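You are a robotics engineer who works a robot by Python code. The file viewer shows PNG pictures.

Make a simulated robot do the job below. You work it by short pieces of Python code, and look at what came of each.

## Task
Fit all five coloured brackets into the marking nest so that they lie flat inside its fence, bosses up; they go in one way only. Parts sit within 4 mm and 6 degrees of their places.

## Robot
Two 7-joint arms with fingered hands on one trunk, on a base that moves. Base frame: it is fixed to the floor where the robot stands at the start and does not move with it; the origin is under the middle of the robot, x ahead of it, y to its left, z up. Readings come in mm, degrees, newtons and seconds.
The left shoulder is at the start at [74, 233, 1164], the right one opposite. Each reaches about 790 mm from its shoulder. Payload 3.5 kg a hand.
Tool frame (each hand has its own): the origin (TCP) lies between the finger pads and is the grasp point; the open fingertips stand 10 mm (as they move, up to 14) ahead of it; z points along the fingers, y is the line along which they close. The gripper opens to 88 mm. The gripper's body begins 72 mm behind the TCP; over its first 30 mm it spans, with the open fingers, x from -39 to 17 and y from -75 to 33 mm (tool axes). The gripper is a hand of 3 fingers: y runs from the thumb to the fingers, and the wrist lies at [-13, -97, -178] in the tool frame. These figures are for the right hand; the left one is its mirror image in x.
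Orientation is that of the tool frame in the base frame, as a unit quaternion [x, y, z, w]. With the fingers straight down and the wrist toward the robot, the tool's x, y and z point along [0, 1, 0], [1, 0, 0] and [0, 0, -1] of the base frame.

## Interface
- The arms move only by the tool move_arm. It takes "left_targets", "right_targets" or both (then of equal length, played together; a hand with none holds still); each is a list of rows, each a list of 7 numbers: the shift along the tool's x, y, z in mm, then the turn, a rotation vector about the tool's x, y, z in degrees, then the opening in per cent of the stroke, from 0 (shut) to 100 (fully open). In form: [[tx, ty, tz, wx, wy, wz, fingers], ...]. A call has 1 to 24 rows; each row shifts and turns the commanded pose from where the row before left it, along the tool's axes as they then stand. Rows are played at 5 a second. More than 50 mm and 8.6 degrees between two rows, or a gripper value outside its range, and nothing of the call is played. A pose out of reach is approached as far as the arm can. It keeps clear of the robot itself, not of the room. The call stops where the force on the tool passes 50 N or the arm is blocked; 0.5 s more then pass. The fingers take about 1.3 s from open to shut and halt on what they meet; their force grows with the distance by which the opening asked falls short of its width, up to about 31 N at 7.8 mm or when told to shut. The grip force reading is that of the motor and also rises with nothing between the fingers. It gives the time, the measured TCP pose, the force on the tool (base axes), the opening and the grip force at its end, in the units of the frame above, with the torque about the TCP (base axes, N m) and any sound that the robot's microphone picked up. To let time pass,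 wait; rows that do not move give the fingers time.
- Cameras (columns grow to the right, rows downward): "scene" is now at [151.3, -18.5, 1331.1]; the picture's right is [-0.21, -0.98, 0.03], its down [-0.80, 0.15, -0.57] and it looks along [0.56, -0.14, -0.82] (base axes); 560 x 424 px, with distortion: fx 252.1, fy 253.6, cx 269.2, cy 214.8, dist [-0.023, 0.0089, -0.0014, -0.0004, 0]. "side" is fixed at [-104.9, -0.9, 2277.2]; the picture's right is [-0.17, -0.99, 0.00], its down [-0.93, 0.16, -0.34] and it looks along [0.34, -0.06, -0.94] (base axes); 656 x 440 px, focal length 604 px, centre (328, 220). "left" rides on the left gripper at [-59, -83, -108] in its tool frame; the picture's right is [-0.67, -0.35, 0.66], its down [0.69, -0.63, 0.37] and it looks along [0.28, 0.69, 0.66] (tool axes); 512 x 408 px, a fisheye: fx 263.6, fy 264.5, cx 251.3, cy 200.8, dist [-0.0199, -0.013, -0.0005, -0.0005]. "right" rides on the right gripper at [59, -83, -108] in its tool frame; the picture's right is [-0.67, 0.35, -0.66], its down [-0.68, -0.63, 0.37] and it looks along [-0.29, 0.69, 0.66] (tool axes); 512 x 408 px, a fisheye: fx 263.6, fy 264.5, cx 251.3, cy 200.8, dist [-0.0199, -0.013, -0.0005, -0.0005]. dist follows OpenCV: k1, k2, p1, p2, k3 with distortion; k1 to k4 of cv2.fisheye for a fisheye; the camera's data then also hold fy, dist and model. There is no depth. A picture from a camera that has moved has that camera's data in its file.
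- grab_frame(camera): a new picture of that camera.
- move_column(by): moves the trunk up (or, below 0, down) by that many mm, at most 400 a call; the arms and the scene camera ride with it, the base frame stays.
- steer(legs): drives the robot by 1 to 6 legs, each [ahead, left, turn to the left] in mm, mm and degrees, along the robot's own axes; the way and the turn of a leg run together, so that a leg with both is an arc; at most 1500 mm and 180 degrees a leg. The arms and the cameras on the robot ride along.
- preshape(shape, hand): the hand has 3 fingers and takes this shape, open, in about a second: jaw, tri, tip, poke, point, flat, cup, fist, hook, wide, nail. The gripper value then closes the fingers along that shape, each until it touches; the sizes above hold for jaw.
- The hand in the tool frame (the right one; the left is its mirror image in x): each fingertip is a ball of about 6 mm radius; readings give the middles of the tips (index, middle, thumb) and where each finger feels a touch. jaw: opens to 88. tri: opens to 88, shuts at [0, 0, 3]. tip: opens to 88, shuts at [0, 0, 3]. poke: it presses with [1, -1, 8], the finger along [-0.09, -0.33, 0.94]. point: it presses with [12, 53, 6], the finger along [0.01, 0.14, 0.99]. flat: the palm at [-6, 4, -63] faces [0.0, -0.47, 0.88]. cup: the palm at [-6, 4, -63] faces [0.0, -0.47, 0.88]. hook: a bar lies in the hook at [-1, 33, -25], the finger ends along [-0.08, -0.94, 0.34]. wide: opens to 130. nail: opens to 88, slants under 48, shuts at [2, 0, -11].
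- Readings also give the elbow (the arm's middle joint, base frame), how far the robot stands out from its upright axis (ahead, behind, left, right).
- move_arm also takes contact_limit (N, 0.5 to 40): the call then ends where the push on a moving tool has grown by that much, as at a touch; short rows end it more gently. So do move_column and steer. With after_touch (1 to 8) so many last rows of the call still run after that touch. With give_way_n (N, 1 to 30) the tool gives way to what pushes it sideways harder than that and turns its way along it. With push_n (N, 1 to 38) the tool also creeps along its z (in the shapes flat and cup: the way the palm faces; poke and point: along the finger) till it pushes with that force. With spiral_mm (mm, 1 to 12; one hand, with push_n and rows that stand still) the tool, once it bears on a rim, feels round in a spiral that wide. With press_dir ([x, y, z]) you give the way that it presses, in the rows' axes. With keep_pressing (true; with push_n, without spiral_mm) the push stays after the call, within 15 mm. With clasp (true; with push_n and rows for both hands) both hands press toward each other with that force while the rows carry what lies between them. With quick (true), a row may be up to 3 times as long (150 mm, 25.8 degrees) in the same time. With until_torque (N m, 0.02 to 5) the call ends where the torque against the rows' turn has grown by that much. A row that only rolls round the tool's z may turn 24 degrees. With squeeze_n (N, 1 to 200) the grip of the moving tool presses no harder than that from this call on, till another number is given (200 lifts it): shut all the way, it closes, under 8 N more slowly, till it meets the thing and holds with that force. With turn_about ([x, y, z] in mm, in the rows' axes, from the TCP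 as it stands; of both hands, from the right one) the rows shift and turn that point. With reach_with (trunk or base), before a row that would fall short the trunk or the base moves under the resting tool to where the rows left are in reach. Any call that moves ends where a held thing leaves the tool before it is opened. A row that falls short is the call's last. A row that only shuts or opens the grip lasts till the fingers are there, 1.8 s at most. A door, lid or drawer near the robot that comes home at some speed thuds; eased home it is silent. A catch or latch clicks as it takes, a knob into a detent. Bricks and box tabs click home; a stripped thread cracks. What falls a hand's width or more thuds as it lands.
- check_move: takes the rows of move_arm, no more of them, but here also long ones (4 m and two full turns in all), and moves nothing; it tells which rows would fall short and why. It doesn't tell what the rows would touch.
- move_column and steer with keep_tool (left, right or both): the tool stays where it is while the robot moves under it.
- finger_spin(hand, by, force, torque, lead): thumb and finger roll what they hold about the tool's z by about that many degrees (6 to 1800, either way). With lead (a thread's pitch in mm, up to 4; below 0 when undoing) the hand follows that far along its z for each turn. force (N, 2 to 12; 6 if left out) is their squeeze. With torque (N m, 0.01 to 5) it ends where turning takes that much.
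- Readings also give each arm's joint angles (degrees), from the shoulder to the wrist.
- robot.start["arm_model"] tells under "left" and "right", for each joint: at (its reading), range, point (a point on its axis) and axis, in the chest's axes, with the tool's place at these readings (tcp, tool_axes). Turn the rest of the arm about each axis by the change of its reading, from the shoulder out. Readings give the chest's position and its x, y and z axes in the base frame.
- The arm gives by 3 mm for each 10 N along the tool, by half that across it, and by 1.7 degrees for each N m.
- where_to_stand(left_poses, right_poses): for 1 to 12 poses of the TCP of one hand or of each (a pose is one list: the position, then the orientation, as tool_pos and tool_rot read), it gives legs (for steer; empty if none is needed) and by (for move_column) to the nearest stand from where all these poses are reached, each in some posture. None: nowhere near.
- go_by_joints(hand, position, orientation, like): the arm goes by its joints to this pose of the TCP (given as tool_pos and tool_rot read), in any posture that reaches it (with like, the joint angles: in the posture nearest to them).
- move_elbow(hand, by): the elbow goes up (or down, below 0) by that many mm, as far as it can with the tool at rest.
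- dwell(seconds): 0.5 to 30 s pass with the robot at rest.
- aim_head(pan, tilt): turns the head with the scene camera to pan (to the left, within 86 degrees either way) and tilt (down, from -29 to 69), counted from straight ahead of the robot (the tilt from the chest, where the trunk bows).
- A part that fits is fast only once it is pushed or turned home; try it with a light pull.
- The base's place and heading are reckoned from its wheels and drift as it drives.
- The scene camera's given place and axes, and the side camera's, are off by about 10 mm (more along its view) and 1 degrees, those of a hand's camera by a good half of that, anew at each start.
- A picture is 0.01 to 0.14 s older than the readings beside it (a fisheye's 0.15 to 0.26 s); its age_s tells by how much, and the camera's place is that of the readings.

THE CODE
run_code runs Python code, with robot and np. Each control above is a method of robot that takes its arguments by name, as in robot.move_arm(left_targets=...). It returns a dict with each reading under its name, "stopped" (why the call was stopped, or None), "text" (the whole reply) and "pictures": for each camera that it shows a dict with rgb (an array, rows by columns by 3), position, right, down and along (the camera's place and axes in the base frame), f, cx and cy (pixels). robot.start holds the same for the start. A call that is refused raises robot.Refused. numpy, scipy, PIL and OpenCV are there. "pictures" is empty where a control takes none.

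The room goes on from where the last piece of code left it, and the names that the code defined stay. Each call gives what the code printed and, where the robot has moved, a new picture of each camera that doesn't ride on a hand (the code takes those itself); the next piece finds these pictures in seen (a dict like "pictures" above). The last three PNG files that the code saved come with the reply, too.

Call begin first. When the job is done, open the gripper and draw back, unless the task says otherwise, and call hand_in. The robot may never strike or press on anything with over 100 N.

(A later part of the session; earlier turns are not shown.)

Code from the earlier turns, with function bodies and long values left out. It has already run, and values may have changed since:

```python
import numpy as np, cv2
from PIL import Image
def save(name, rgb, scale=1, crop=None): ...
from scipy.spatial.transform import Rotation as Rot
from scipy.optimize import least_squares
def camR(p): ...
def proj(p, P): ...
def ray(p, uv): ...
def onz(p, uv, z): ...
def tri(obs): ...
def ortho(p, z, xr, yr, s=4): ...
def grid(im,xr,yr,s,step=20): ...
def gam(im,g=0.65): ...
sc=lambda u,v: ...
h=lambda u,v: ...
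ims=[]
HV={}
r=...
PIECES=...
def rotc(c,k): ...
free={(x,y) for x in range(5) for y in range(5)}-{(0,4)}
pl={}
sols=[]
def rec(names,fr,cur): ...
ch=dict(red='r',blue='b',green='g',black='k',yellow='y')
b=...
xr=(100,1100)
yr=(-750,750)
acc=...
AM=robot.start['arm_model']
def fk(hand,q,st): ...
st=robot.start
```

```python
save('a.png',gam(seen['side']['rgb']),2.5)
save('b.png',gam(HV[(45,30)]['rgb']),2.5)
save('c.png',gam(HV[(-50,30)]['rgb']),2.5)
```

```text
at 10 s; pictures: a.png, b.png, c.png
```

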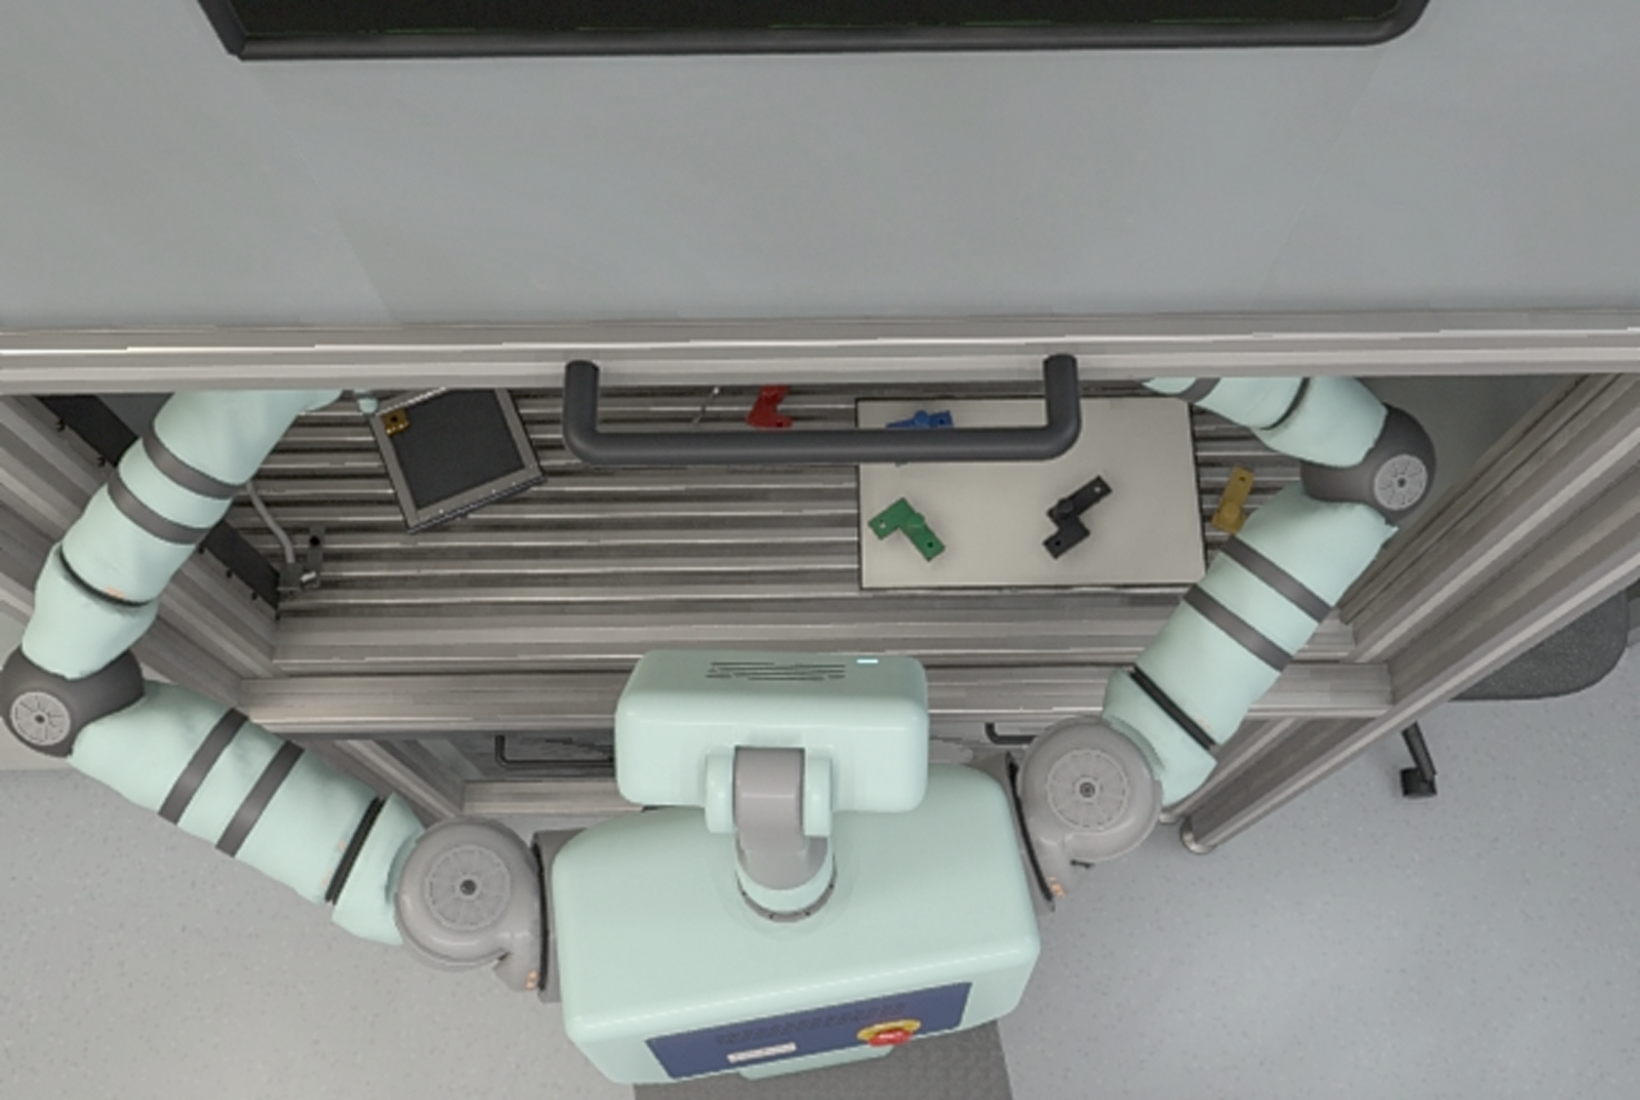

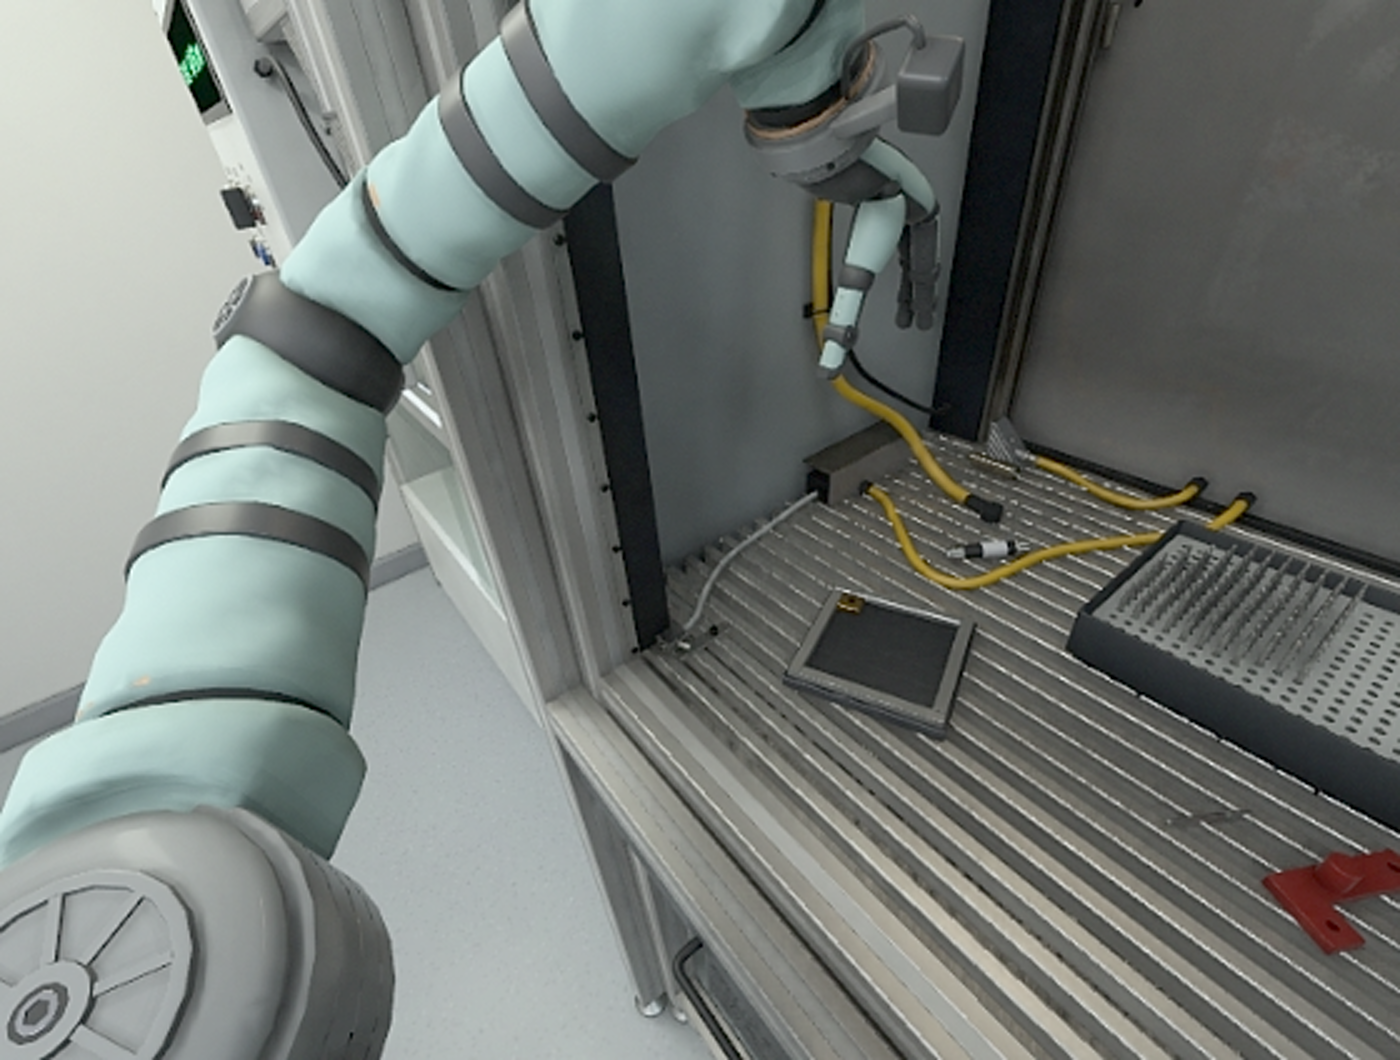

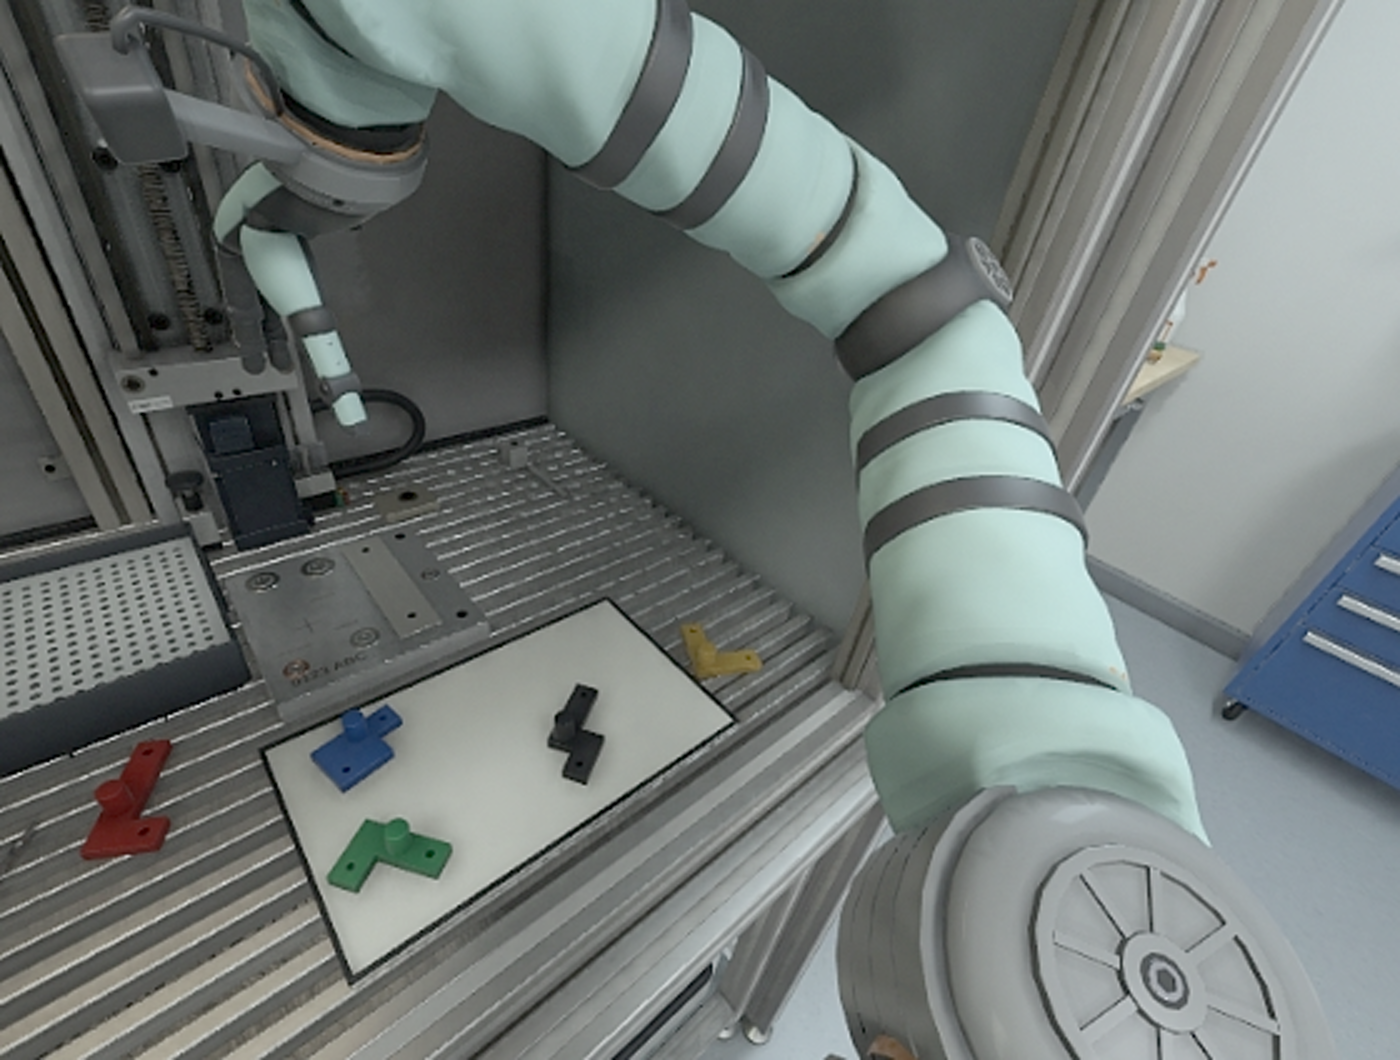

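```python
q=lambda u,v:((u+.5)/2.5-.5,(v+.5)/2.5-.5)
SD=seen['side']
print('L front post',tri([(SD,q(243,680)),(HV[(45,30)],q(549,703))]))
print('L inner post',tri([(SD,q(273,660)),(HV[(45,30)],q(603,680))]))
print('L black',tri([(SD,q(279,612)),(HV[(45,30)],q(640,652))]))
print('R inner post',tri([(SD,q(1352,625)),(HV[(-50,30)],q(850,690))]))
print('R inner post',tri([(SD,q(1338,620)),(HV[(-50,30)],q(835,678))]))
print(onz(SD,[q(1392,665),q(1392,700),q(243,680),q(273,660),q(1352,660)],900))
def Rdown(yaw):
    # tool z down, tool y at heading yaw (deg)
    c,s=np.cos(np.radians(yaw)),np.sin(np.radians(yaw))
    y=np.array([c,s,0]); z=np.array([0,0,-1.]); x=np.cross(y,z)
    return np.stack([x,y,z],1)
STATE={'r':robot.dwell(seconds=0.5)}
def pose(hand,r=None):
    r=r or STATE['r']
    return np.array(r[hand+'_tool_pos'],float),Rot.from_quat(r[hand+'_tool_rot']).as_matrix()
def rows_between(p0,R0_,p1,R1,g,step=40,astep=7,nmin=1):
    rv=Rot.from_matrix(R0_.T@R1).as_rotvec()
    n=max(nmin,int(np.ceil(np.linalg.norm(p1-p0)/step)),int(np.ceil(np.degrees(np.linalg.norm(rv))/astep)))
    rows=[]; R=R0_.copy()
    for i in range(n):
        rows.append(list(map(float,R.T@((p1-p0)/n)))+list(map(float,np.degrees(rv)/n))+[float(g)])
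        R=R@Rot.from_rotvec(rv/n).as_matrix()
    return rows
def chk(hand,wps):
    p,R=pose(hand); rows=[]
    for p1,R1 in wps:
        p1=np.array(p1,float)
        rows+=rows_between(p,R,p1,R1,100,step=400,astep=60); p,R=p1,R1
    return robot.check_move(**{hand+'_targets':rows})
r=chk('left',[((520,250,1050),Rdown(0)),((540,250,955),Rdown(0))]); print(r)
```

```text
L front post (array([326.09041094, 471.46598191, 900.75534684]), [array([1. , 9.5]), array([ 6.7, -7. ])])
L inner post (array([357.13324049, 443.12569109, 906.76822735]), [array([-0.3,  2.2]), array([ 1.8, -1.3])])
L black (array([399.53495748, 432.88837407, 917.17879513]), [array([-0.6,  2.4]), array([ 2.1, -1.2])])
R inner post (array([ 239.36989879, -585.72321122,  863.58098368]), [array([-0.1, -0.9]), array([0.6, 0.6])])
R inner post (array([ 247.42929811, -564.91967912,  886.06759266]), [array([-0.7, -3.4]), array([2.6, 2.2])])
[[ 183.93679708 -596.33185202  900.        ]
 [ 151.22976308 -586.37656334  900.        ]
 [ 349.92247362  473.17866084  900.        ]
 [ 364.83878079  444.48907314  900.        ]
 [ 194.95076578 -560.51113207  900.        ]]
{'stopped': None, 'text': 'every row is in reach\nleft fingertips at the last pose, as now bent (base frame): [[589.0, 245.0, 955.0], [590.0, 259.0, 954.0], [490.0, 250.0, 955.0]]', 'every row is in reach': '', 'left fingertips at the last pose, as now bent (base frame)': [[589.0, 245.0, 955.0], [590.0, 259.0, 954.0], [490.0, 250.0, 955.0]], 'pictures': {}}
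at 11 s; pictures: scene, side
```

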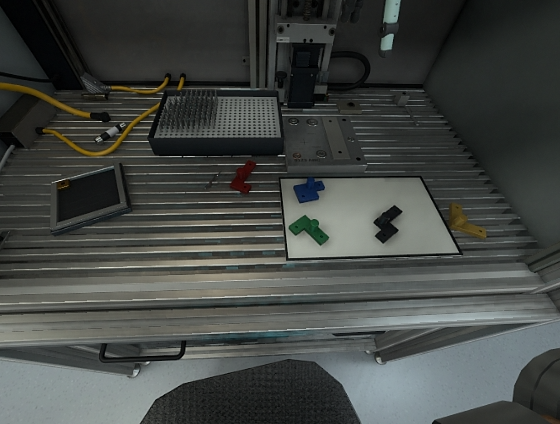

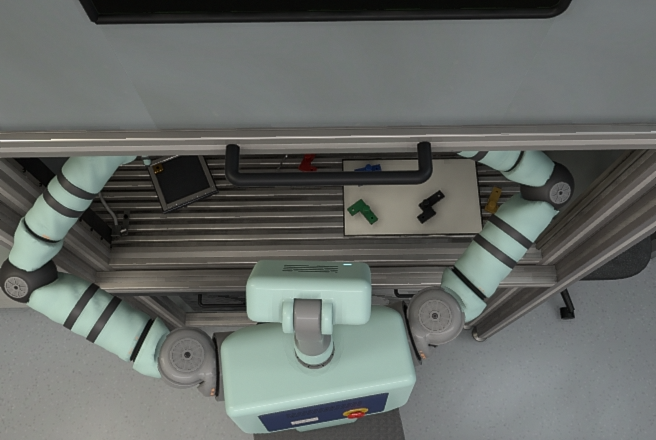

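```python
POSTS={'left':np.array([[335,472],[360,444],[400,433],[425,430]],float),'right':np.array([[240,-540],[195,-552],[180,-590]],float)}
def segd(a,b,p):
    t=np.clip(np.dot(p-a,b-a)/max(np.dot(b-a,b-a),1e-9),0,1); return np.linalg.norm(a+t*(b-a)-p)
def clear(hand,r=None,qq=None):
    r=r or STATE['r']
    tcp,TR,pts=fk(hand,r[hand+'_joint angles'] if qq is None else qq,r)
    ch_=[pts[i][:2] for i in (2,3,4,5,6)]
    return min(segd(ch_[i],ch_[i+1],p) for i in range(4) for p in POSTS[hand])-48
def yawof(R): return np.degrees(np.arctan2(R[1,1],R[0,1]))
def brief(hand,r=None):
    r=r or STATE['r']; p,R=pose(hand,r)
    print(hand,'t',r['clock'],'p',p,'yaw %.1f'%yawof(R),'z',np.round(R[:,2],3),'F',r[hand+'_ft_force'],'w',r[hand+'_gripper_width'],'gf',r[hand+'_finger_force'],'elb',r[hand+'_elbow'],'clr %.0f'%clear(hand,r),'stop',r['stopped'])
GR={'left':100,'right':100}
def play(hand,rows,**kw):
    r=robot.move_arm(**{hand+'_targets':rows},**kw); STATE['r']=r
    extra=[l for l in r['text'].split('\n') if not any(l.startswith(k) for k in ('clock','left_','right_','trunk travel','robot x','stands out','chest ','head pan'))]
    if extra: print('   ',extra)
    return r
def goto(hand,p1,R1=None,g=None,step=30,astep=6,chunk=5,minclr=15,quiet=False,**kw):
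    if g is not None: GR[hand]=g
    p,R=pose(hand); p1=np.array(p1,float)
    if R1 is None: R1=R
    elif np.isscalar(R1): R1=Rdown(R1)
    rows=rows_between(p,R,p1,R1,GR[hand],step,astep)
    for i in range(0,len(rows),chunk):
        c0=clear(hand)
        r=play(hand,rows[i:i+chunk],**kw)
        if r['stopped']:
            brief(hand); raise RuntimeError('stopped: '+str(r['stopped']))
        if clear(hand)<minclr and clear(hand)<c0-1:
            brief(hand); raise RuntimeError('clearance')
    if not quiet: brief(hand)
    return r
SHOTS=[]
def shot(hand,tag=''):
    STATE['r']=robot.dwell(seconds=0.5)
    p=robot.grab_frame(camera=hand)['pictures'][hand]
    p=dict(p); p['tp'],p['tR']=pose(hand); p['hand']=hand; p['tag']=tag; p['st']={k:v for k,v in STATE['r'].items() if k!='pictures'}
    SHOTS.append(p); return p
brief('left'); brief('right')
goto('left',(480,230,1150),0,chunk=2)
goto('left',(480,230,1060),0,chunk=2)
p=shot('left','nest'); save('a.png',p['rgb'],2)
print(STATE['r']['text'])
```

```text
left t 10.8 p [ 491.8  256.3 1232.1] yaw 0.2 z [-0.001 -0.001 -1.   ] F [0.3, 0.5, 0.4] w 87.9 gf 0.2 elb [242.7, 465.8, 1266.3] clr 18 stop None
right t 10.8 p [ 463.6 -209.2 1226.2] yaw -0.2 z [-0.001  0.001 -1.   ] F [0.2, 0.9, -0.6] w 87.5 gf 0.1 elb [243.6, -454.5, 1280.7] clr 39 stop None
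    ["left joints allow a turn about the tool's z of: [90.0, -90.0]"]
    ["left joints allow a turn about the tool's z of: [90.0, -90.0]"]
left t 12.9 p [ 481.3  229.9 1150. ] yaw 0.2 z [-0.001 -0.001 -1.   ] F [-0.6, -0.3, 0.0] w 87.9 gf 0.1 elb [240.6, 479.6, 1236.3] clr 20 stop None
    ["left joints allow a turn about the tool's z of: [100.0, -100.0]"]
    ["left joints allow a turn about the tool's z of: [110.0, -100.0]"]
left t 14.5 p [ 478.2  230.  1061.7] yaw 0.2 z [-0.001 -0.001 -1.   ] F [-0.3, -0.1, 0.0] w 87.9 gf 0.0 elb [234.1, 487.7, 1199.5] clr 17 stop None
clock: 15.0
left_tool_pos: [478.2, 229.9, 1062.1]
left_tool_rot: [0.706, 0.708, -0.001, 0.0]
left_ft_force: [0.0, -0.8, -0.3]
left_mean force: [-0.04, 0.18, -0.52]
left_moment: [0.0, 0.01, 0.01]
left_gripper_width: 87.9
left_finger_force: 0.2
left_shape: jaw
left_fingertips: [[-5.1, 49.1, 2.4], [9.5, 49.9, 2.7], [-0.1, -50.5, 1.5]]
left_joint angles: [79.4, 81.3, -51.8, 126.3, 100.1, -97.1, 95.5]
left_elbow: [234.1, 487.7, 1199.5]
right_tool_pos: [463.7, -209.2, 1226.1]
right_tool_rot: [0.708, 0.706, 0.0, -0.001]
right_ft_force: [0.3, -0.4, 0.6]
right_mean force: [0.16, -0.17, 0.17]
right_moment: [0.03, -0.02, -0.01]
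right_gripper_width: 87.5
right_finger_force: 0.1
right_shape: jaw
right_fingertips: [[4.9, 49.5, 2.1], [-8.7, 49.9, 3.1], [-0.4, -50.5, 1.1]]
right_joint angles: [108.9, 78.2, -55.5, 112.1, 129.0, -116.9, 99.1]
right_elbow: [243.6, -454.5, 1280.7]
trunk travel left (down, up): [-225.0, 230.0]
robot x, y, heading: [0.6, 3.9, -0.2]
stands out: [542.0, 230.0, 550.0, 519.0]
chest position: [15.9, -0.7, 1147.9]
chest axes: [[0.9898, 0.0, -0.1427], [0.0, 1.0, -0.0002], [0.1427, 0.0002, 0.9898]]
head pan, tilt: [-12.0, 47.0]
at 15 s; pictures: scene, side, a.png
```

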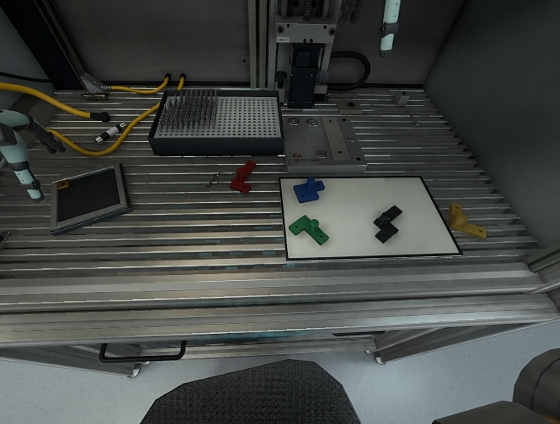

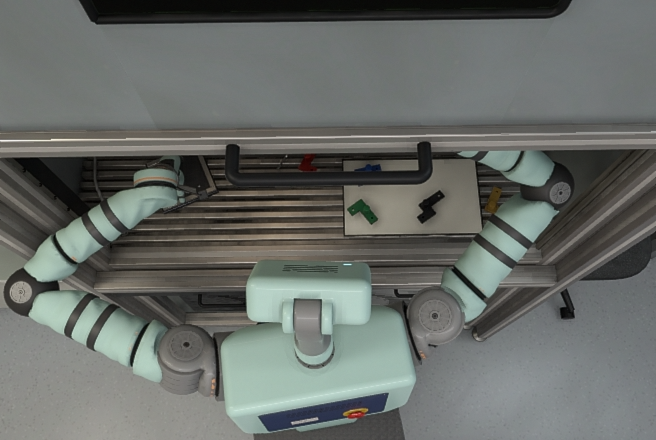

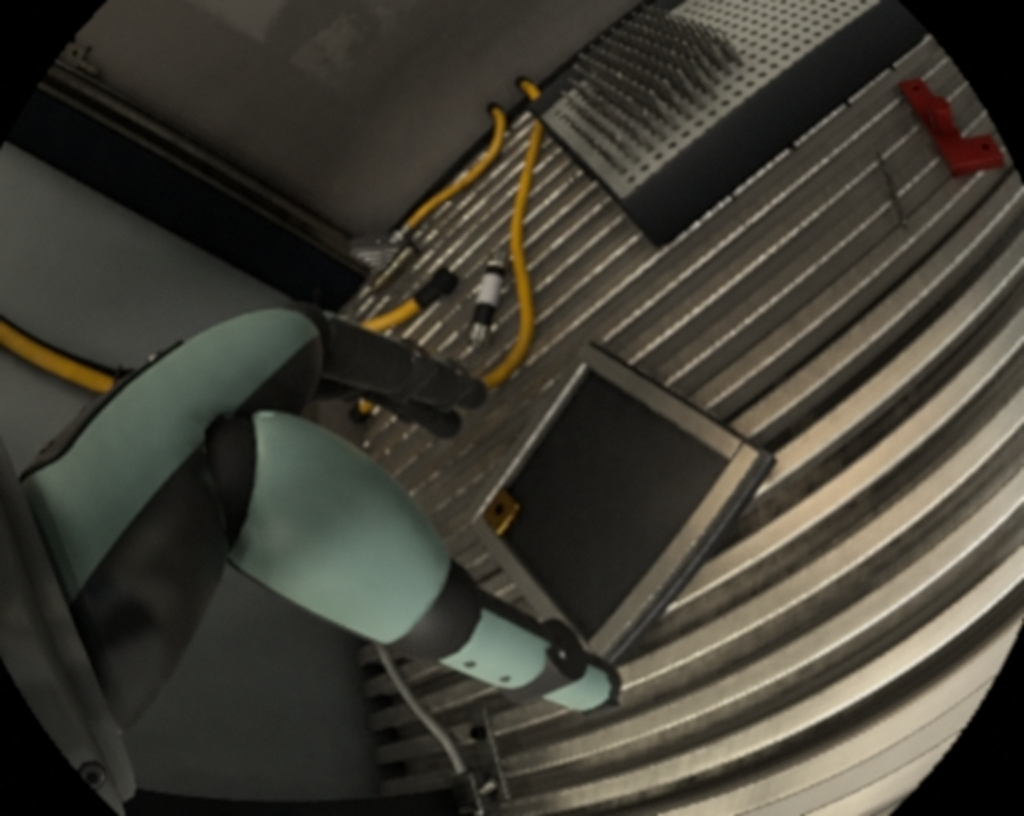

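```python
def ik(hand,p,R,q0,st,elbz=None):
    rng=np.array(AM[hand]['range'])
    def f(qq):
        t,TR,pts=fk(hand,qq,st)
        e=list(t-p)+list(200*Rot.from_matrix(TR@R.T).as_rotvec())
        e+= [0.3*(pts[3][2]-elbz)] if elbz is not None else list(0.01*(qq-q0))
        return e
    s=least_squares(f,np.clip(q0,rng[:,0]+1,rng[:,1]-1),bounds=(rng[:,0],rng[:,1]))
    return s.x,np.linalg.norm(s.fun[:6])
st=STATE['r']; q0=np.array(st['left_joint angles'])
for dz in (0,100):
    s2=dict(st); s2['chest position']=np.array(st['chest position'])+[0,0,dz]
    for yaw in (-40,0,40):
        for ez in (1200,1120,1050,1000):
            qq,e=ik('left',np.array([570,290,960.]),Rdown(yaw),q0,s2,ez+dz)
            print(dz,yaw,ez,np.round(qq),round(e,1),np.round(fk('left',qq,s2)[2][3]),round(clear('left',s2,qq)))
```

```text
0 -40 1200 [ 86.  79. -84.  92. 120. -47.  -3.] 0.0 [ 248.  478. 1200.] -46
0 -40 1120 [ 60.  72. -45.  91. 109. -68.   7.] 0.0 [ 244.  483. 1120.] -45
0 -40 1050 [ 49.  58. -20.  91. 102. -88.  13.] 0.0 [ 248.  460. 1050.] -39
0 -40 1000 [  45.   45.   -4.   90.   97. -106.   15.] 0.0 [ 259.  420. 1000.] -15
0 0 1200 [ 86.  78. -82. 104.  81. -62.  75.] 0.0 [ 252.  475. 1200.] -24
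0 0 1120 [ 61.  71. -47. 104.  81. -80.  71.] 0.0 [ 248.  480. 1120.] -25
0 0 1050 [ 49.  59. -25. 103.  79. -97.  68.] 0.0 [ 249.  459. 1050.] -15
0 0 1000 [  44.   47.  -12.  103.   75. -109.   64.] 0.0 [ 253.  425. 1000.] 4
0 40 1200 [ 91.  69. -85. 102.  88. -97. 129.] 0.0 [ 293.  439. 1200.] -6
0 40 1120 [  69.   63.  -55.  102.   86. -116.  128.] 0.0 [ 289.  444. 1120.] -8
0 40 1050 [  57.   52.  -33.  101.   82. -132.  125.] 0.0 [ 286.  423. 1050.] 8
0 40 1000 [  51.   40.  -19.  101.   75. -143.  120.] 0.0 [ 285.  388. 1000.] 36
100 -40 1200 [  94.   71. -114.   87.  133.  -22.  -25.] 0.0 [ 283.  449. 1300.] -41
100 -40 1120 [ 64.  71. -69.  87. 107. -44.  -4.] 0.0 [ 253.  476. 1220.] -46
100 -40 1050 [ 47.  62. -39.  87.  98. -63.   1.] 0.0 [ 237.  468. 1150.] -41
100 -40 1000 [ 40.  52. -21.  86.  92. -77.   2.] 0.0 [ 231.  445. 1100.] -25
100 0 1200 [  93.   70. -110.  100.   61.  -42.   89.] 0.0 [ 285.  447. 1300.] -20
100 0 1120 [ 65.  70. -71. 100.  65. -59.  76.] 0.0 [ 257.  473. 1220.] -26
100 0 1050 [ 48.  62. -43.  99.  65. -73.  68.] 0.0 [ 238.  468. 1150.] -14
100 0 1000 [ 40.  53. -28.  99.  63. -83.  61.] 0.0 [ 228.  447. 1100.] 1
100 40 1200 [  97.   60. -111.   97.   76.  -75.  135.] 0.0 [ 320.  405. 1300.] 6
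100 40 1120 [ 73.  62. -77.  97.  73. -94. 130.] 0.0 [ 297.  436. 1220.] -6
100 40 1050 [  56.   55.  -52.   97.   68. -108.  123.] 0.0 [ 277.  433. 1150.] 5
100 40 1000 [  48.   47.  -36.   96.   62. -116.  117.] 0.0 [ 264.  414. 1100.] 24
at 15 s; pictures: none, as the robot has not moved
```

```python
_play0=play
def play(hand,rows,**kw):
    r=robot.move_arm(**{hand+'_targets':rows},**kw); STATE['r']=r
    extra=[l for l in r['text'].split('\n') if not any(l.startswith(k) for k in ('clock','left_','right_','trunk travel','robot x','stands out','chest ','head pan','left joints allow','right joints allow'))]
    if extra: print('   ',extra)
    return r
goto('left',(450,200,1100),0,chunk=2)
goto('right',(440,-200,1140),0,chunk=2)
goto('right',(400,-200,1070),0,chunk=2)
a=shot('right','A')
goto('right',(350,-200,1050),-25,chunk=2)
b=shot('right','B')
Image.fromarray(np.hstack([cv2.resize(gam(x['rgb'],.8),None,fx=1.7,fy=1.7,interpolation=cv2.INTER_CUBIC) for x in (a,b)])).save('a.png')
```

```text
left t 15.9 p [ 451.   199.3 1097.5] yaw -0.3 z [ 0.007  0.007 -1.   ] F [0.3, -0.5, 0.6] w 87.9 gf 0.1 elb [247.9, 474.8, 1226.7] clr 26 stop None
right t 17.9 p [ 437.8 -201.7 1141.6] yaw -0.2 z [ 0.     0.003 -1.   ] F [0.1, -0.1, -0.8] w 87.6 gf 0.0 elb [231.2, -473.6, 1256.0] clr 17 stop None
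right t 18.9 p [ 414.6 -200.8 1091. ] yaw -0.2 z [-0.001  0.001 -1.   ] F [-0.4, -0.2, 0.1] w 87.6 gf 0.1 elb [226.9, -485.9, 1242.5] clr 9 stop None
Traceback (most recent call last):
  File "code11", line 10, in <module>
    goto('right',(400,-200,1070),0,chunk=2)
    ~~~~^^^^^^^^^^^^^^^^^^^^^^^^^^^^^^^^^^^
  File "code9", line 32, in goto
    brief(hand); raise RuntimeError('clearance')
                 ^^^^^^^^^^^^^^^^^^^^^^^^^^^^^^^
RuntimeError: clearance
at 19 s; pictures: scene, side
```

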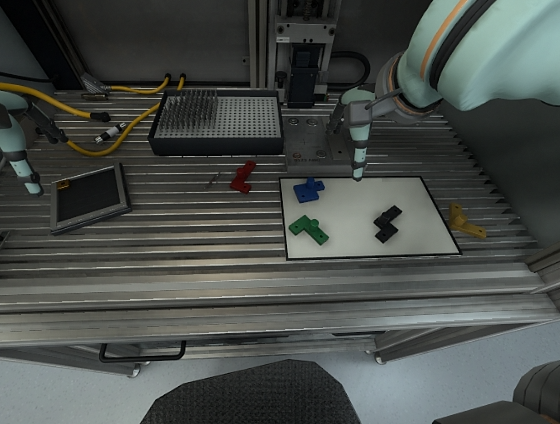

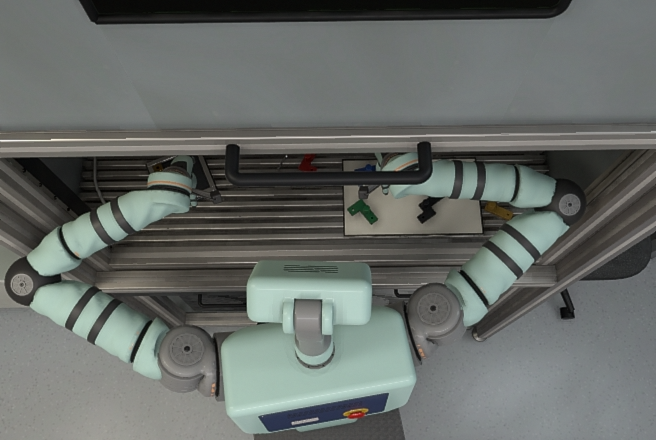

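```python
st=STATE['r']
def evalbase(hand,dx,dy,dz,P,yaw,ezs=(1220,1150,1080)):
    s2=dict(st); s2['chest position']=np.array(st['chest position'])+[dx,dy,dz]
    out=[]
    for ez in ezs:
        qq,e=ik(hand,np.array(P,float),Rdown(yaw),np.array(st[hand+'_joint angles']),s2,ez+dz)
        out.append((round(clear(hand,s2,qq)),round(e),int(qq[3])))
    return out
for dx,dy in [(-100,0),(-130,0),(-130,30),(-100,-40),(-130,-40)]:
    print('base',dx,dy)
    for hand,P,yaw in [('left',(578,283,955),20),('left',(500,285,955),20),('left',(500,285,955),0),('left',(540,-55,955),-25),('right',(338,-442,950),0),('right',(338,-442,950),-30),('right',(362,-310,950),0),('right',(480,-190,950),0),('right',(430,0,950),0)]:
        print('  ',hand,P,yaw,evalbase(hand,dx,dy,0,P,yaw))
```

```text
base -100 0
   left (578, 283, 955) 20 [(48, 0, 71), (36, 0, 71), (47, 0, 70)]
   left (500, 285, 955) 20 [(49, 0, 97), (45, 0, 96), (50, 0, 96)]
   left (500, 285, 955) 0 [(37, 0, 96), (33, 0, 96), (38, 0, 95)]
   left (540, -55, 955) -25 [(216, 0, 59), (191, 0, 59), (211, 0, 58)]
   right (338, -442, 950) 0 [(25, 1, 117), (22, 0, 115), (24, 0, 116)]
   right (338, -442, 950) -30 [(46, 0, 123), (44, 0, 121), (47, 0, 121)]
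   right (362, -310, 950) 0 [(49, 0, 128), (46, 0, 127), (51, 0, 126)]
   right (480, -190, 950) 0 [(82, 0, 102), (68, 0, 102), (78, 0, 102)]
   right (430, 0, 950) 0 [(217, 0, 99), (202, 0, 99), (206, 0, 99)]
base -130 0
   left (578, 283, 955) 20 [(75, 0, 58), (58, 0, 58), (73, 0, 58)]
   left (500, 285, 955) 20 [(62, 0, 88), (57, 0, 87), (63, 0, 87)]
   left (500, 285, 955) 0 [(47, 0, 87), (42, 0, 87), (47, 0, 86)]
   left (540, -55, 955) -25 [(273, 0, 44), (233, 0, 44), (266, 0, 43)]
   right (338, -442, 950) 0 [(25, 0, 112), (23, 0, 110), (25, 0, 110)]
   right (338, -442, 950) -30 [(48, 0, 118), (46, 0, 116), (49, 0, 116)]
   right (362, -310, 950) 0 [(57, 0, 122), (53, 0, 121), (59, 0, 120)]
   right (480, -190, 950) 0 [(102, 0, 94), (89, 0, 94), (99, 0, 93)]
   right (430, 0, 950) 0 [(224, 0, 92), (208, 0, 92), (214, 0, 91)]
base -130 30
   left (578, 283, 955) 20 [(64, 0, 59), (47, 0, 59), (62, 0, 58)]
   left (500, 285, 955) 20 [(51, 0, 88), (46, 0, 88), (53, 0, 87)]
   left (500, 285, 955) 0 [(37, 0, 88), (33, 0, 88), (38, 0, 87)]
   left (540, -55, 955) -25 [(288, 2, 36), (246, 0, 33), (304, 1, 34)]
   right (338, -442, 950) 0 [(33, 0, 107), (31, 0, 105), (33, 0, 105)]
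   right (338, -442, 950) -30 [(61, 0, 114), (59, 0, 112), (62, 0, 112)]
   right (362, -310, 950) 0 [(76, 0, 120), (73, 0, 118), (78, 0, 118)]
   right (480, -190, 950) 0 [(118, 0, 94), (105, 0, 94), (115, 0, 94)]
   right (430, 0, 950) 0 [(226, 0, 96), (210, 0, 96), (217, 0, 95)]
base -100 -40
   left (578, 283, 955) 20 [(65, 0, 70), (54, 0, 70), (65, 0, 69)]
   left (500, 285, 955) 20 [(65, 0, 95), (61, 0, 95), (66, 0, 94)]
   left (500, 285, 955) 0 [(50, 0, 94), (47, 0, 93), (51, 0, 93)]
   left (540, -55, 955) -25 [(213, 0, 66), (192, 0, 66), (209, 0, 66)]
   right (338, -442, 950) 0 [(11, 0, 122), (10, 0, 121), (12, 0, 121)]
   right (338, -442, 950) -30 [(25, 0, 128), (24, 0, 126), (27, 0, 126)]
   right (362, -310, 950) 0 [(20, 0, 130), (17, 0, 130), (23, 0, 129)]
   right (480, -190, 950) 0 [(65, 0, 101), (51, 0, 101), (60, 0, 100)]
   right (430, 0, 950) 0 [(213, 0, 93), (199, 0, 93), (204, 0, 92)]
base -130 -40
   left (578, 283, 955) 20 [(92, 0, 56), (75, 0, 56), (89, 0, 56)]
   left (500, 285, 955) 20 [(76, 0, 86), (71, 0, 86), (77, 0, 85)]
   left (500, 285, 955) 0 [(59, 0, 85), (55, 0, 84), (59, 0, 84)]
   left (540, -55, 955) -25 [(256, 0, 53), (228, 0, 53), (252, 0, 53)]
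   right (338, -442, 950) 0 [(12, 0, 118), (11, 0, 116), (13, 0, 116)]
   right (338, -442, 950) -30 [(28, 0, 122), (28, 0, 121), (31, 0, 120)]
   right (362, -310, 950) 0 [(31, 0, 124), (28, 0, 123), (34, 0, 122)]
   right (480, -190, 950) 0 [(85, 0, 93), (70, 0, 92), (80, 0, 92)]
   right (430, 0, 950) 0 [(223, 0, 85), (206, 0, 85), (213, 0, 85)]
at 19 s; pictures: none, as the robot has not moved
```

```python
r=robot.steer(legs=[[-110,0,0]]); STATE['r']=r; print(r['text'])
brief('left'); brief('right')
goto('right',(400,-200,1070),0,chunk=2)
a=shot('right','A')
goto('right',(330,-260,1050),-25,chunk=2)
b=shot('right','B')
Image.fromarray(np.hstack([cv2.resize(gam(x['rgb'],.8),None,fx=1.7,fy=1.7,interpolation=cv2.INTER_CUBIC) for x in (a,b)])).save('a.png')
```

```text
clock: 20.5
left_tool_pos: [338.3, 200.7, 1100.4]
left_tool_rot: [0.709, 0.705, 0.005, 0.002]
left_ft_force: [0.1, 0.5, 0.4]
left_moment: [0.02, 0.01, -0.01]
left_gripper_width: 87.9
left_finger_force: 0.1
left_shape: jaw
left_fingertips: [[-5.1, 49.1, 2.4], [9.5, 49.9, 2.7], [-0.1, -50.5, 1.5]]
left_joint angles: [89.0, 79.5, -53.1, 130.0, 109.1, -105.3, 104.8]
left_elbow: [133.9, 474.1, 1225.2]
right_tool_pos: [302.6, -199.5, 1092.9]
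right_tool_rot: [0.708, 0.707, 0.002, 0.001]
right_ft_force: [-0.4, -0.8, 0.3]
right_moment: [0.02, -0.02, 0.02]
right_gripper_width: 87.6
right_finger_force: 0.0
right_shape: jaw
right_fingertips: [[4.9, 49.5, 2.1], [-8.7, 49.9, 3.1], [-0.4, -50.5, 1.1]]
right_joint angles: [93.0, 84.6, -57.2, 138.0, 110.7, -102.5, 109.4]
right_elbow: [116.5, -483.6, 1241.2]
trunk travel left (down, up): [-225.0, 229.0]
robot x, y, heading: [-109.9, -0.2, -0.0]
stands out: [512.0, 242.0, 537.0, 547.0]
chest position: [-96.9, 0.9, 1149.4]
chest axes: [[0.9902, 0.0007, -0.1395], [-0.0007, 1.0, 0.0], [0.1395, 0.0001, 0.9902]]
head pan, tilt: [-12.0, 47.0]
left t 20.5 p [ 338.3  200.7 1100.4] yaw -0.3 z [ 0.01   0.004 -1.   ] F [0.1, 0.5, 0.4] w 87.9 gf 0.1 elb [133.9, 474.1, 1225.2] clr 121 stop None
right t 20.5 p [ 302.6 -199.5 1092.9] yaw -0.1 z [ 0.004  0.001 -1.   ] F [-0.4, -0.8, 0.3] w 87.6 gf 0.0 elb [116.5, -483.6, 1241.2] clr 60 stop None
right t 22.4 p [ 402.1 -200.6 1068.6] yaw -0.0 z [-0.01  -0.001 -1.   ] F [1.0, 0.5, -0.1] w 87.6 gf 0.1 elb [159.3, -457.3, 1207.2] clr 51 stop None
right t 25.3 p [ 329.8 -259.3 1049. ] yaw -25.0 z [ 0.002  0.001 -1.   ] F [-1.0, 0.2, 0.0] w 87.6 gf 0.0 elb [110.7, -488.9, 1228.9] clr 57 stop None
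at 26 s; pictures: scene, side, a.png
```

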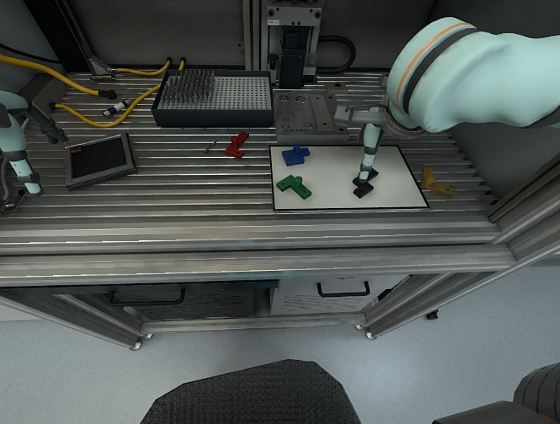

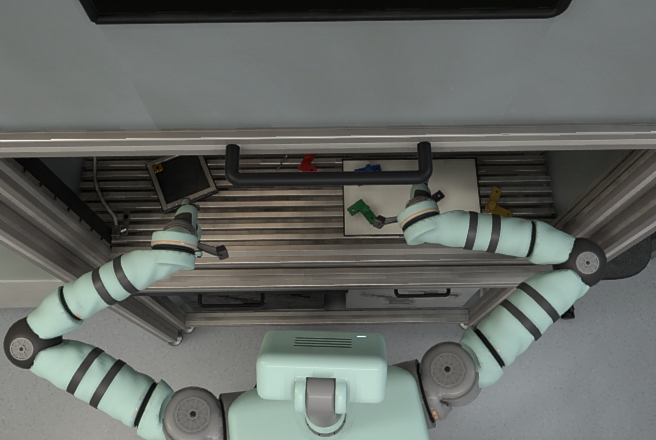

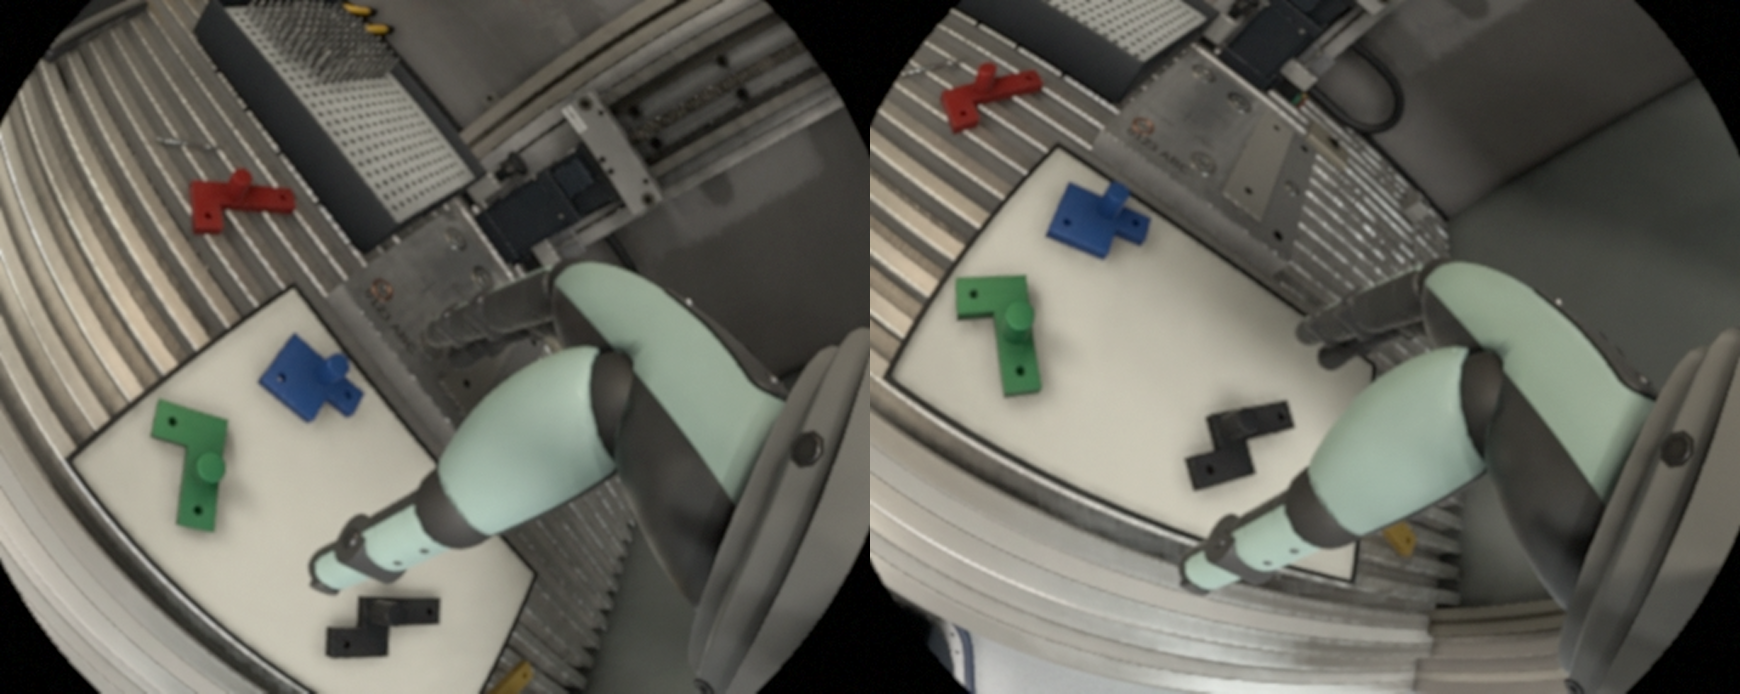

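```python
def sheet(ps,name='a.png',s=1.6,cols=2,g=.8):
    ims=[cv2.resize(gam(x['rgb'],g),None,fx=s,fy=s,interpolation=cv2.INTER_CUBIC) for x in ps]
    while len(ims)%cols: ims.append(np.zeros_like(ims[0]))
    Image.fromarray(np.vstack([np.hstack(ims[i:i+cols]) for i in range(0,len(ims),cols)])).save(name)
out=[]
for P,yaw in [((320,-400,1020),-35),((350,-290,1000),-50),((370,-180,1005),-40),((400,-140,1010),0),((420,-180,1020),45),((400,-260,1010),30)]:
    goto('right',P,yaw,chunk=3); out.append(shot('right','cal'))
sheet(out[:4]); sheet(out[4:],'b.png')
```

```text
right t 28.2 p [ 319.6 -399.  1021.1] yaw -35.0 z [ 0.    -0.004 -1.   ] F [0.3, 1.2, 0.0] w 87.6 gf 0.1 elb [3.2, -524.1, 1244.6] clr 76 stop None
right t 31.0 p [ 351.6 -292.4  998.5] yaw -50.0 z [-0.003  0.008 -1.   ] F [0.7, 0.1, -0.5] w 87.6 gf 0.1 elb [136.1, -476.7, 1211.0] clr 45 stop None
right t 33.4 p [ 370.4 -178.3 1005. ] yaw -40.2 z [ 0.006 -0.004 -1.   ] F [-0.2, 0.3, -0.2] w 87.6 gf 0.1 elb [209.1, -400.3, 1216.0] clr 93 stop None
right t 37.2 p [ 398.1 -141.4 1010.2] yaw 0.2 z [-0.006  0.006 -1.   ] F [0.3, -1.9, 1.3] w 87.6 gf 0.0 elb [203.1, -418.9, 1153.1] clr 75 stop None
right t 40.3 p [ 419.9 -180.8 1020.9] yaw 45.1 z [ 0.001 -0.003 -1.   ] F [-0.3, -0.8, -0.2] w 87.6 gf 0.0 elb [166.0, -455.8, 1125.5] clr 49 stop None
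right t 42.0 p [ 401.5 -258.5 1010.5] yaw 29.7 z [ 0.002  0.003 -1.   ] F [0.3, 0.5, -0.5] w 87.6 gf 0.0 elb [105.2, -502.0, 1139.2] clr 39 stop None
at 42 s; pictures: scene, side, a.png, b.png
```

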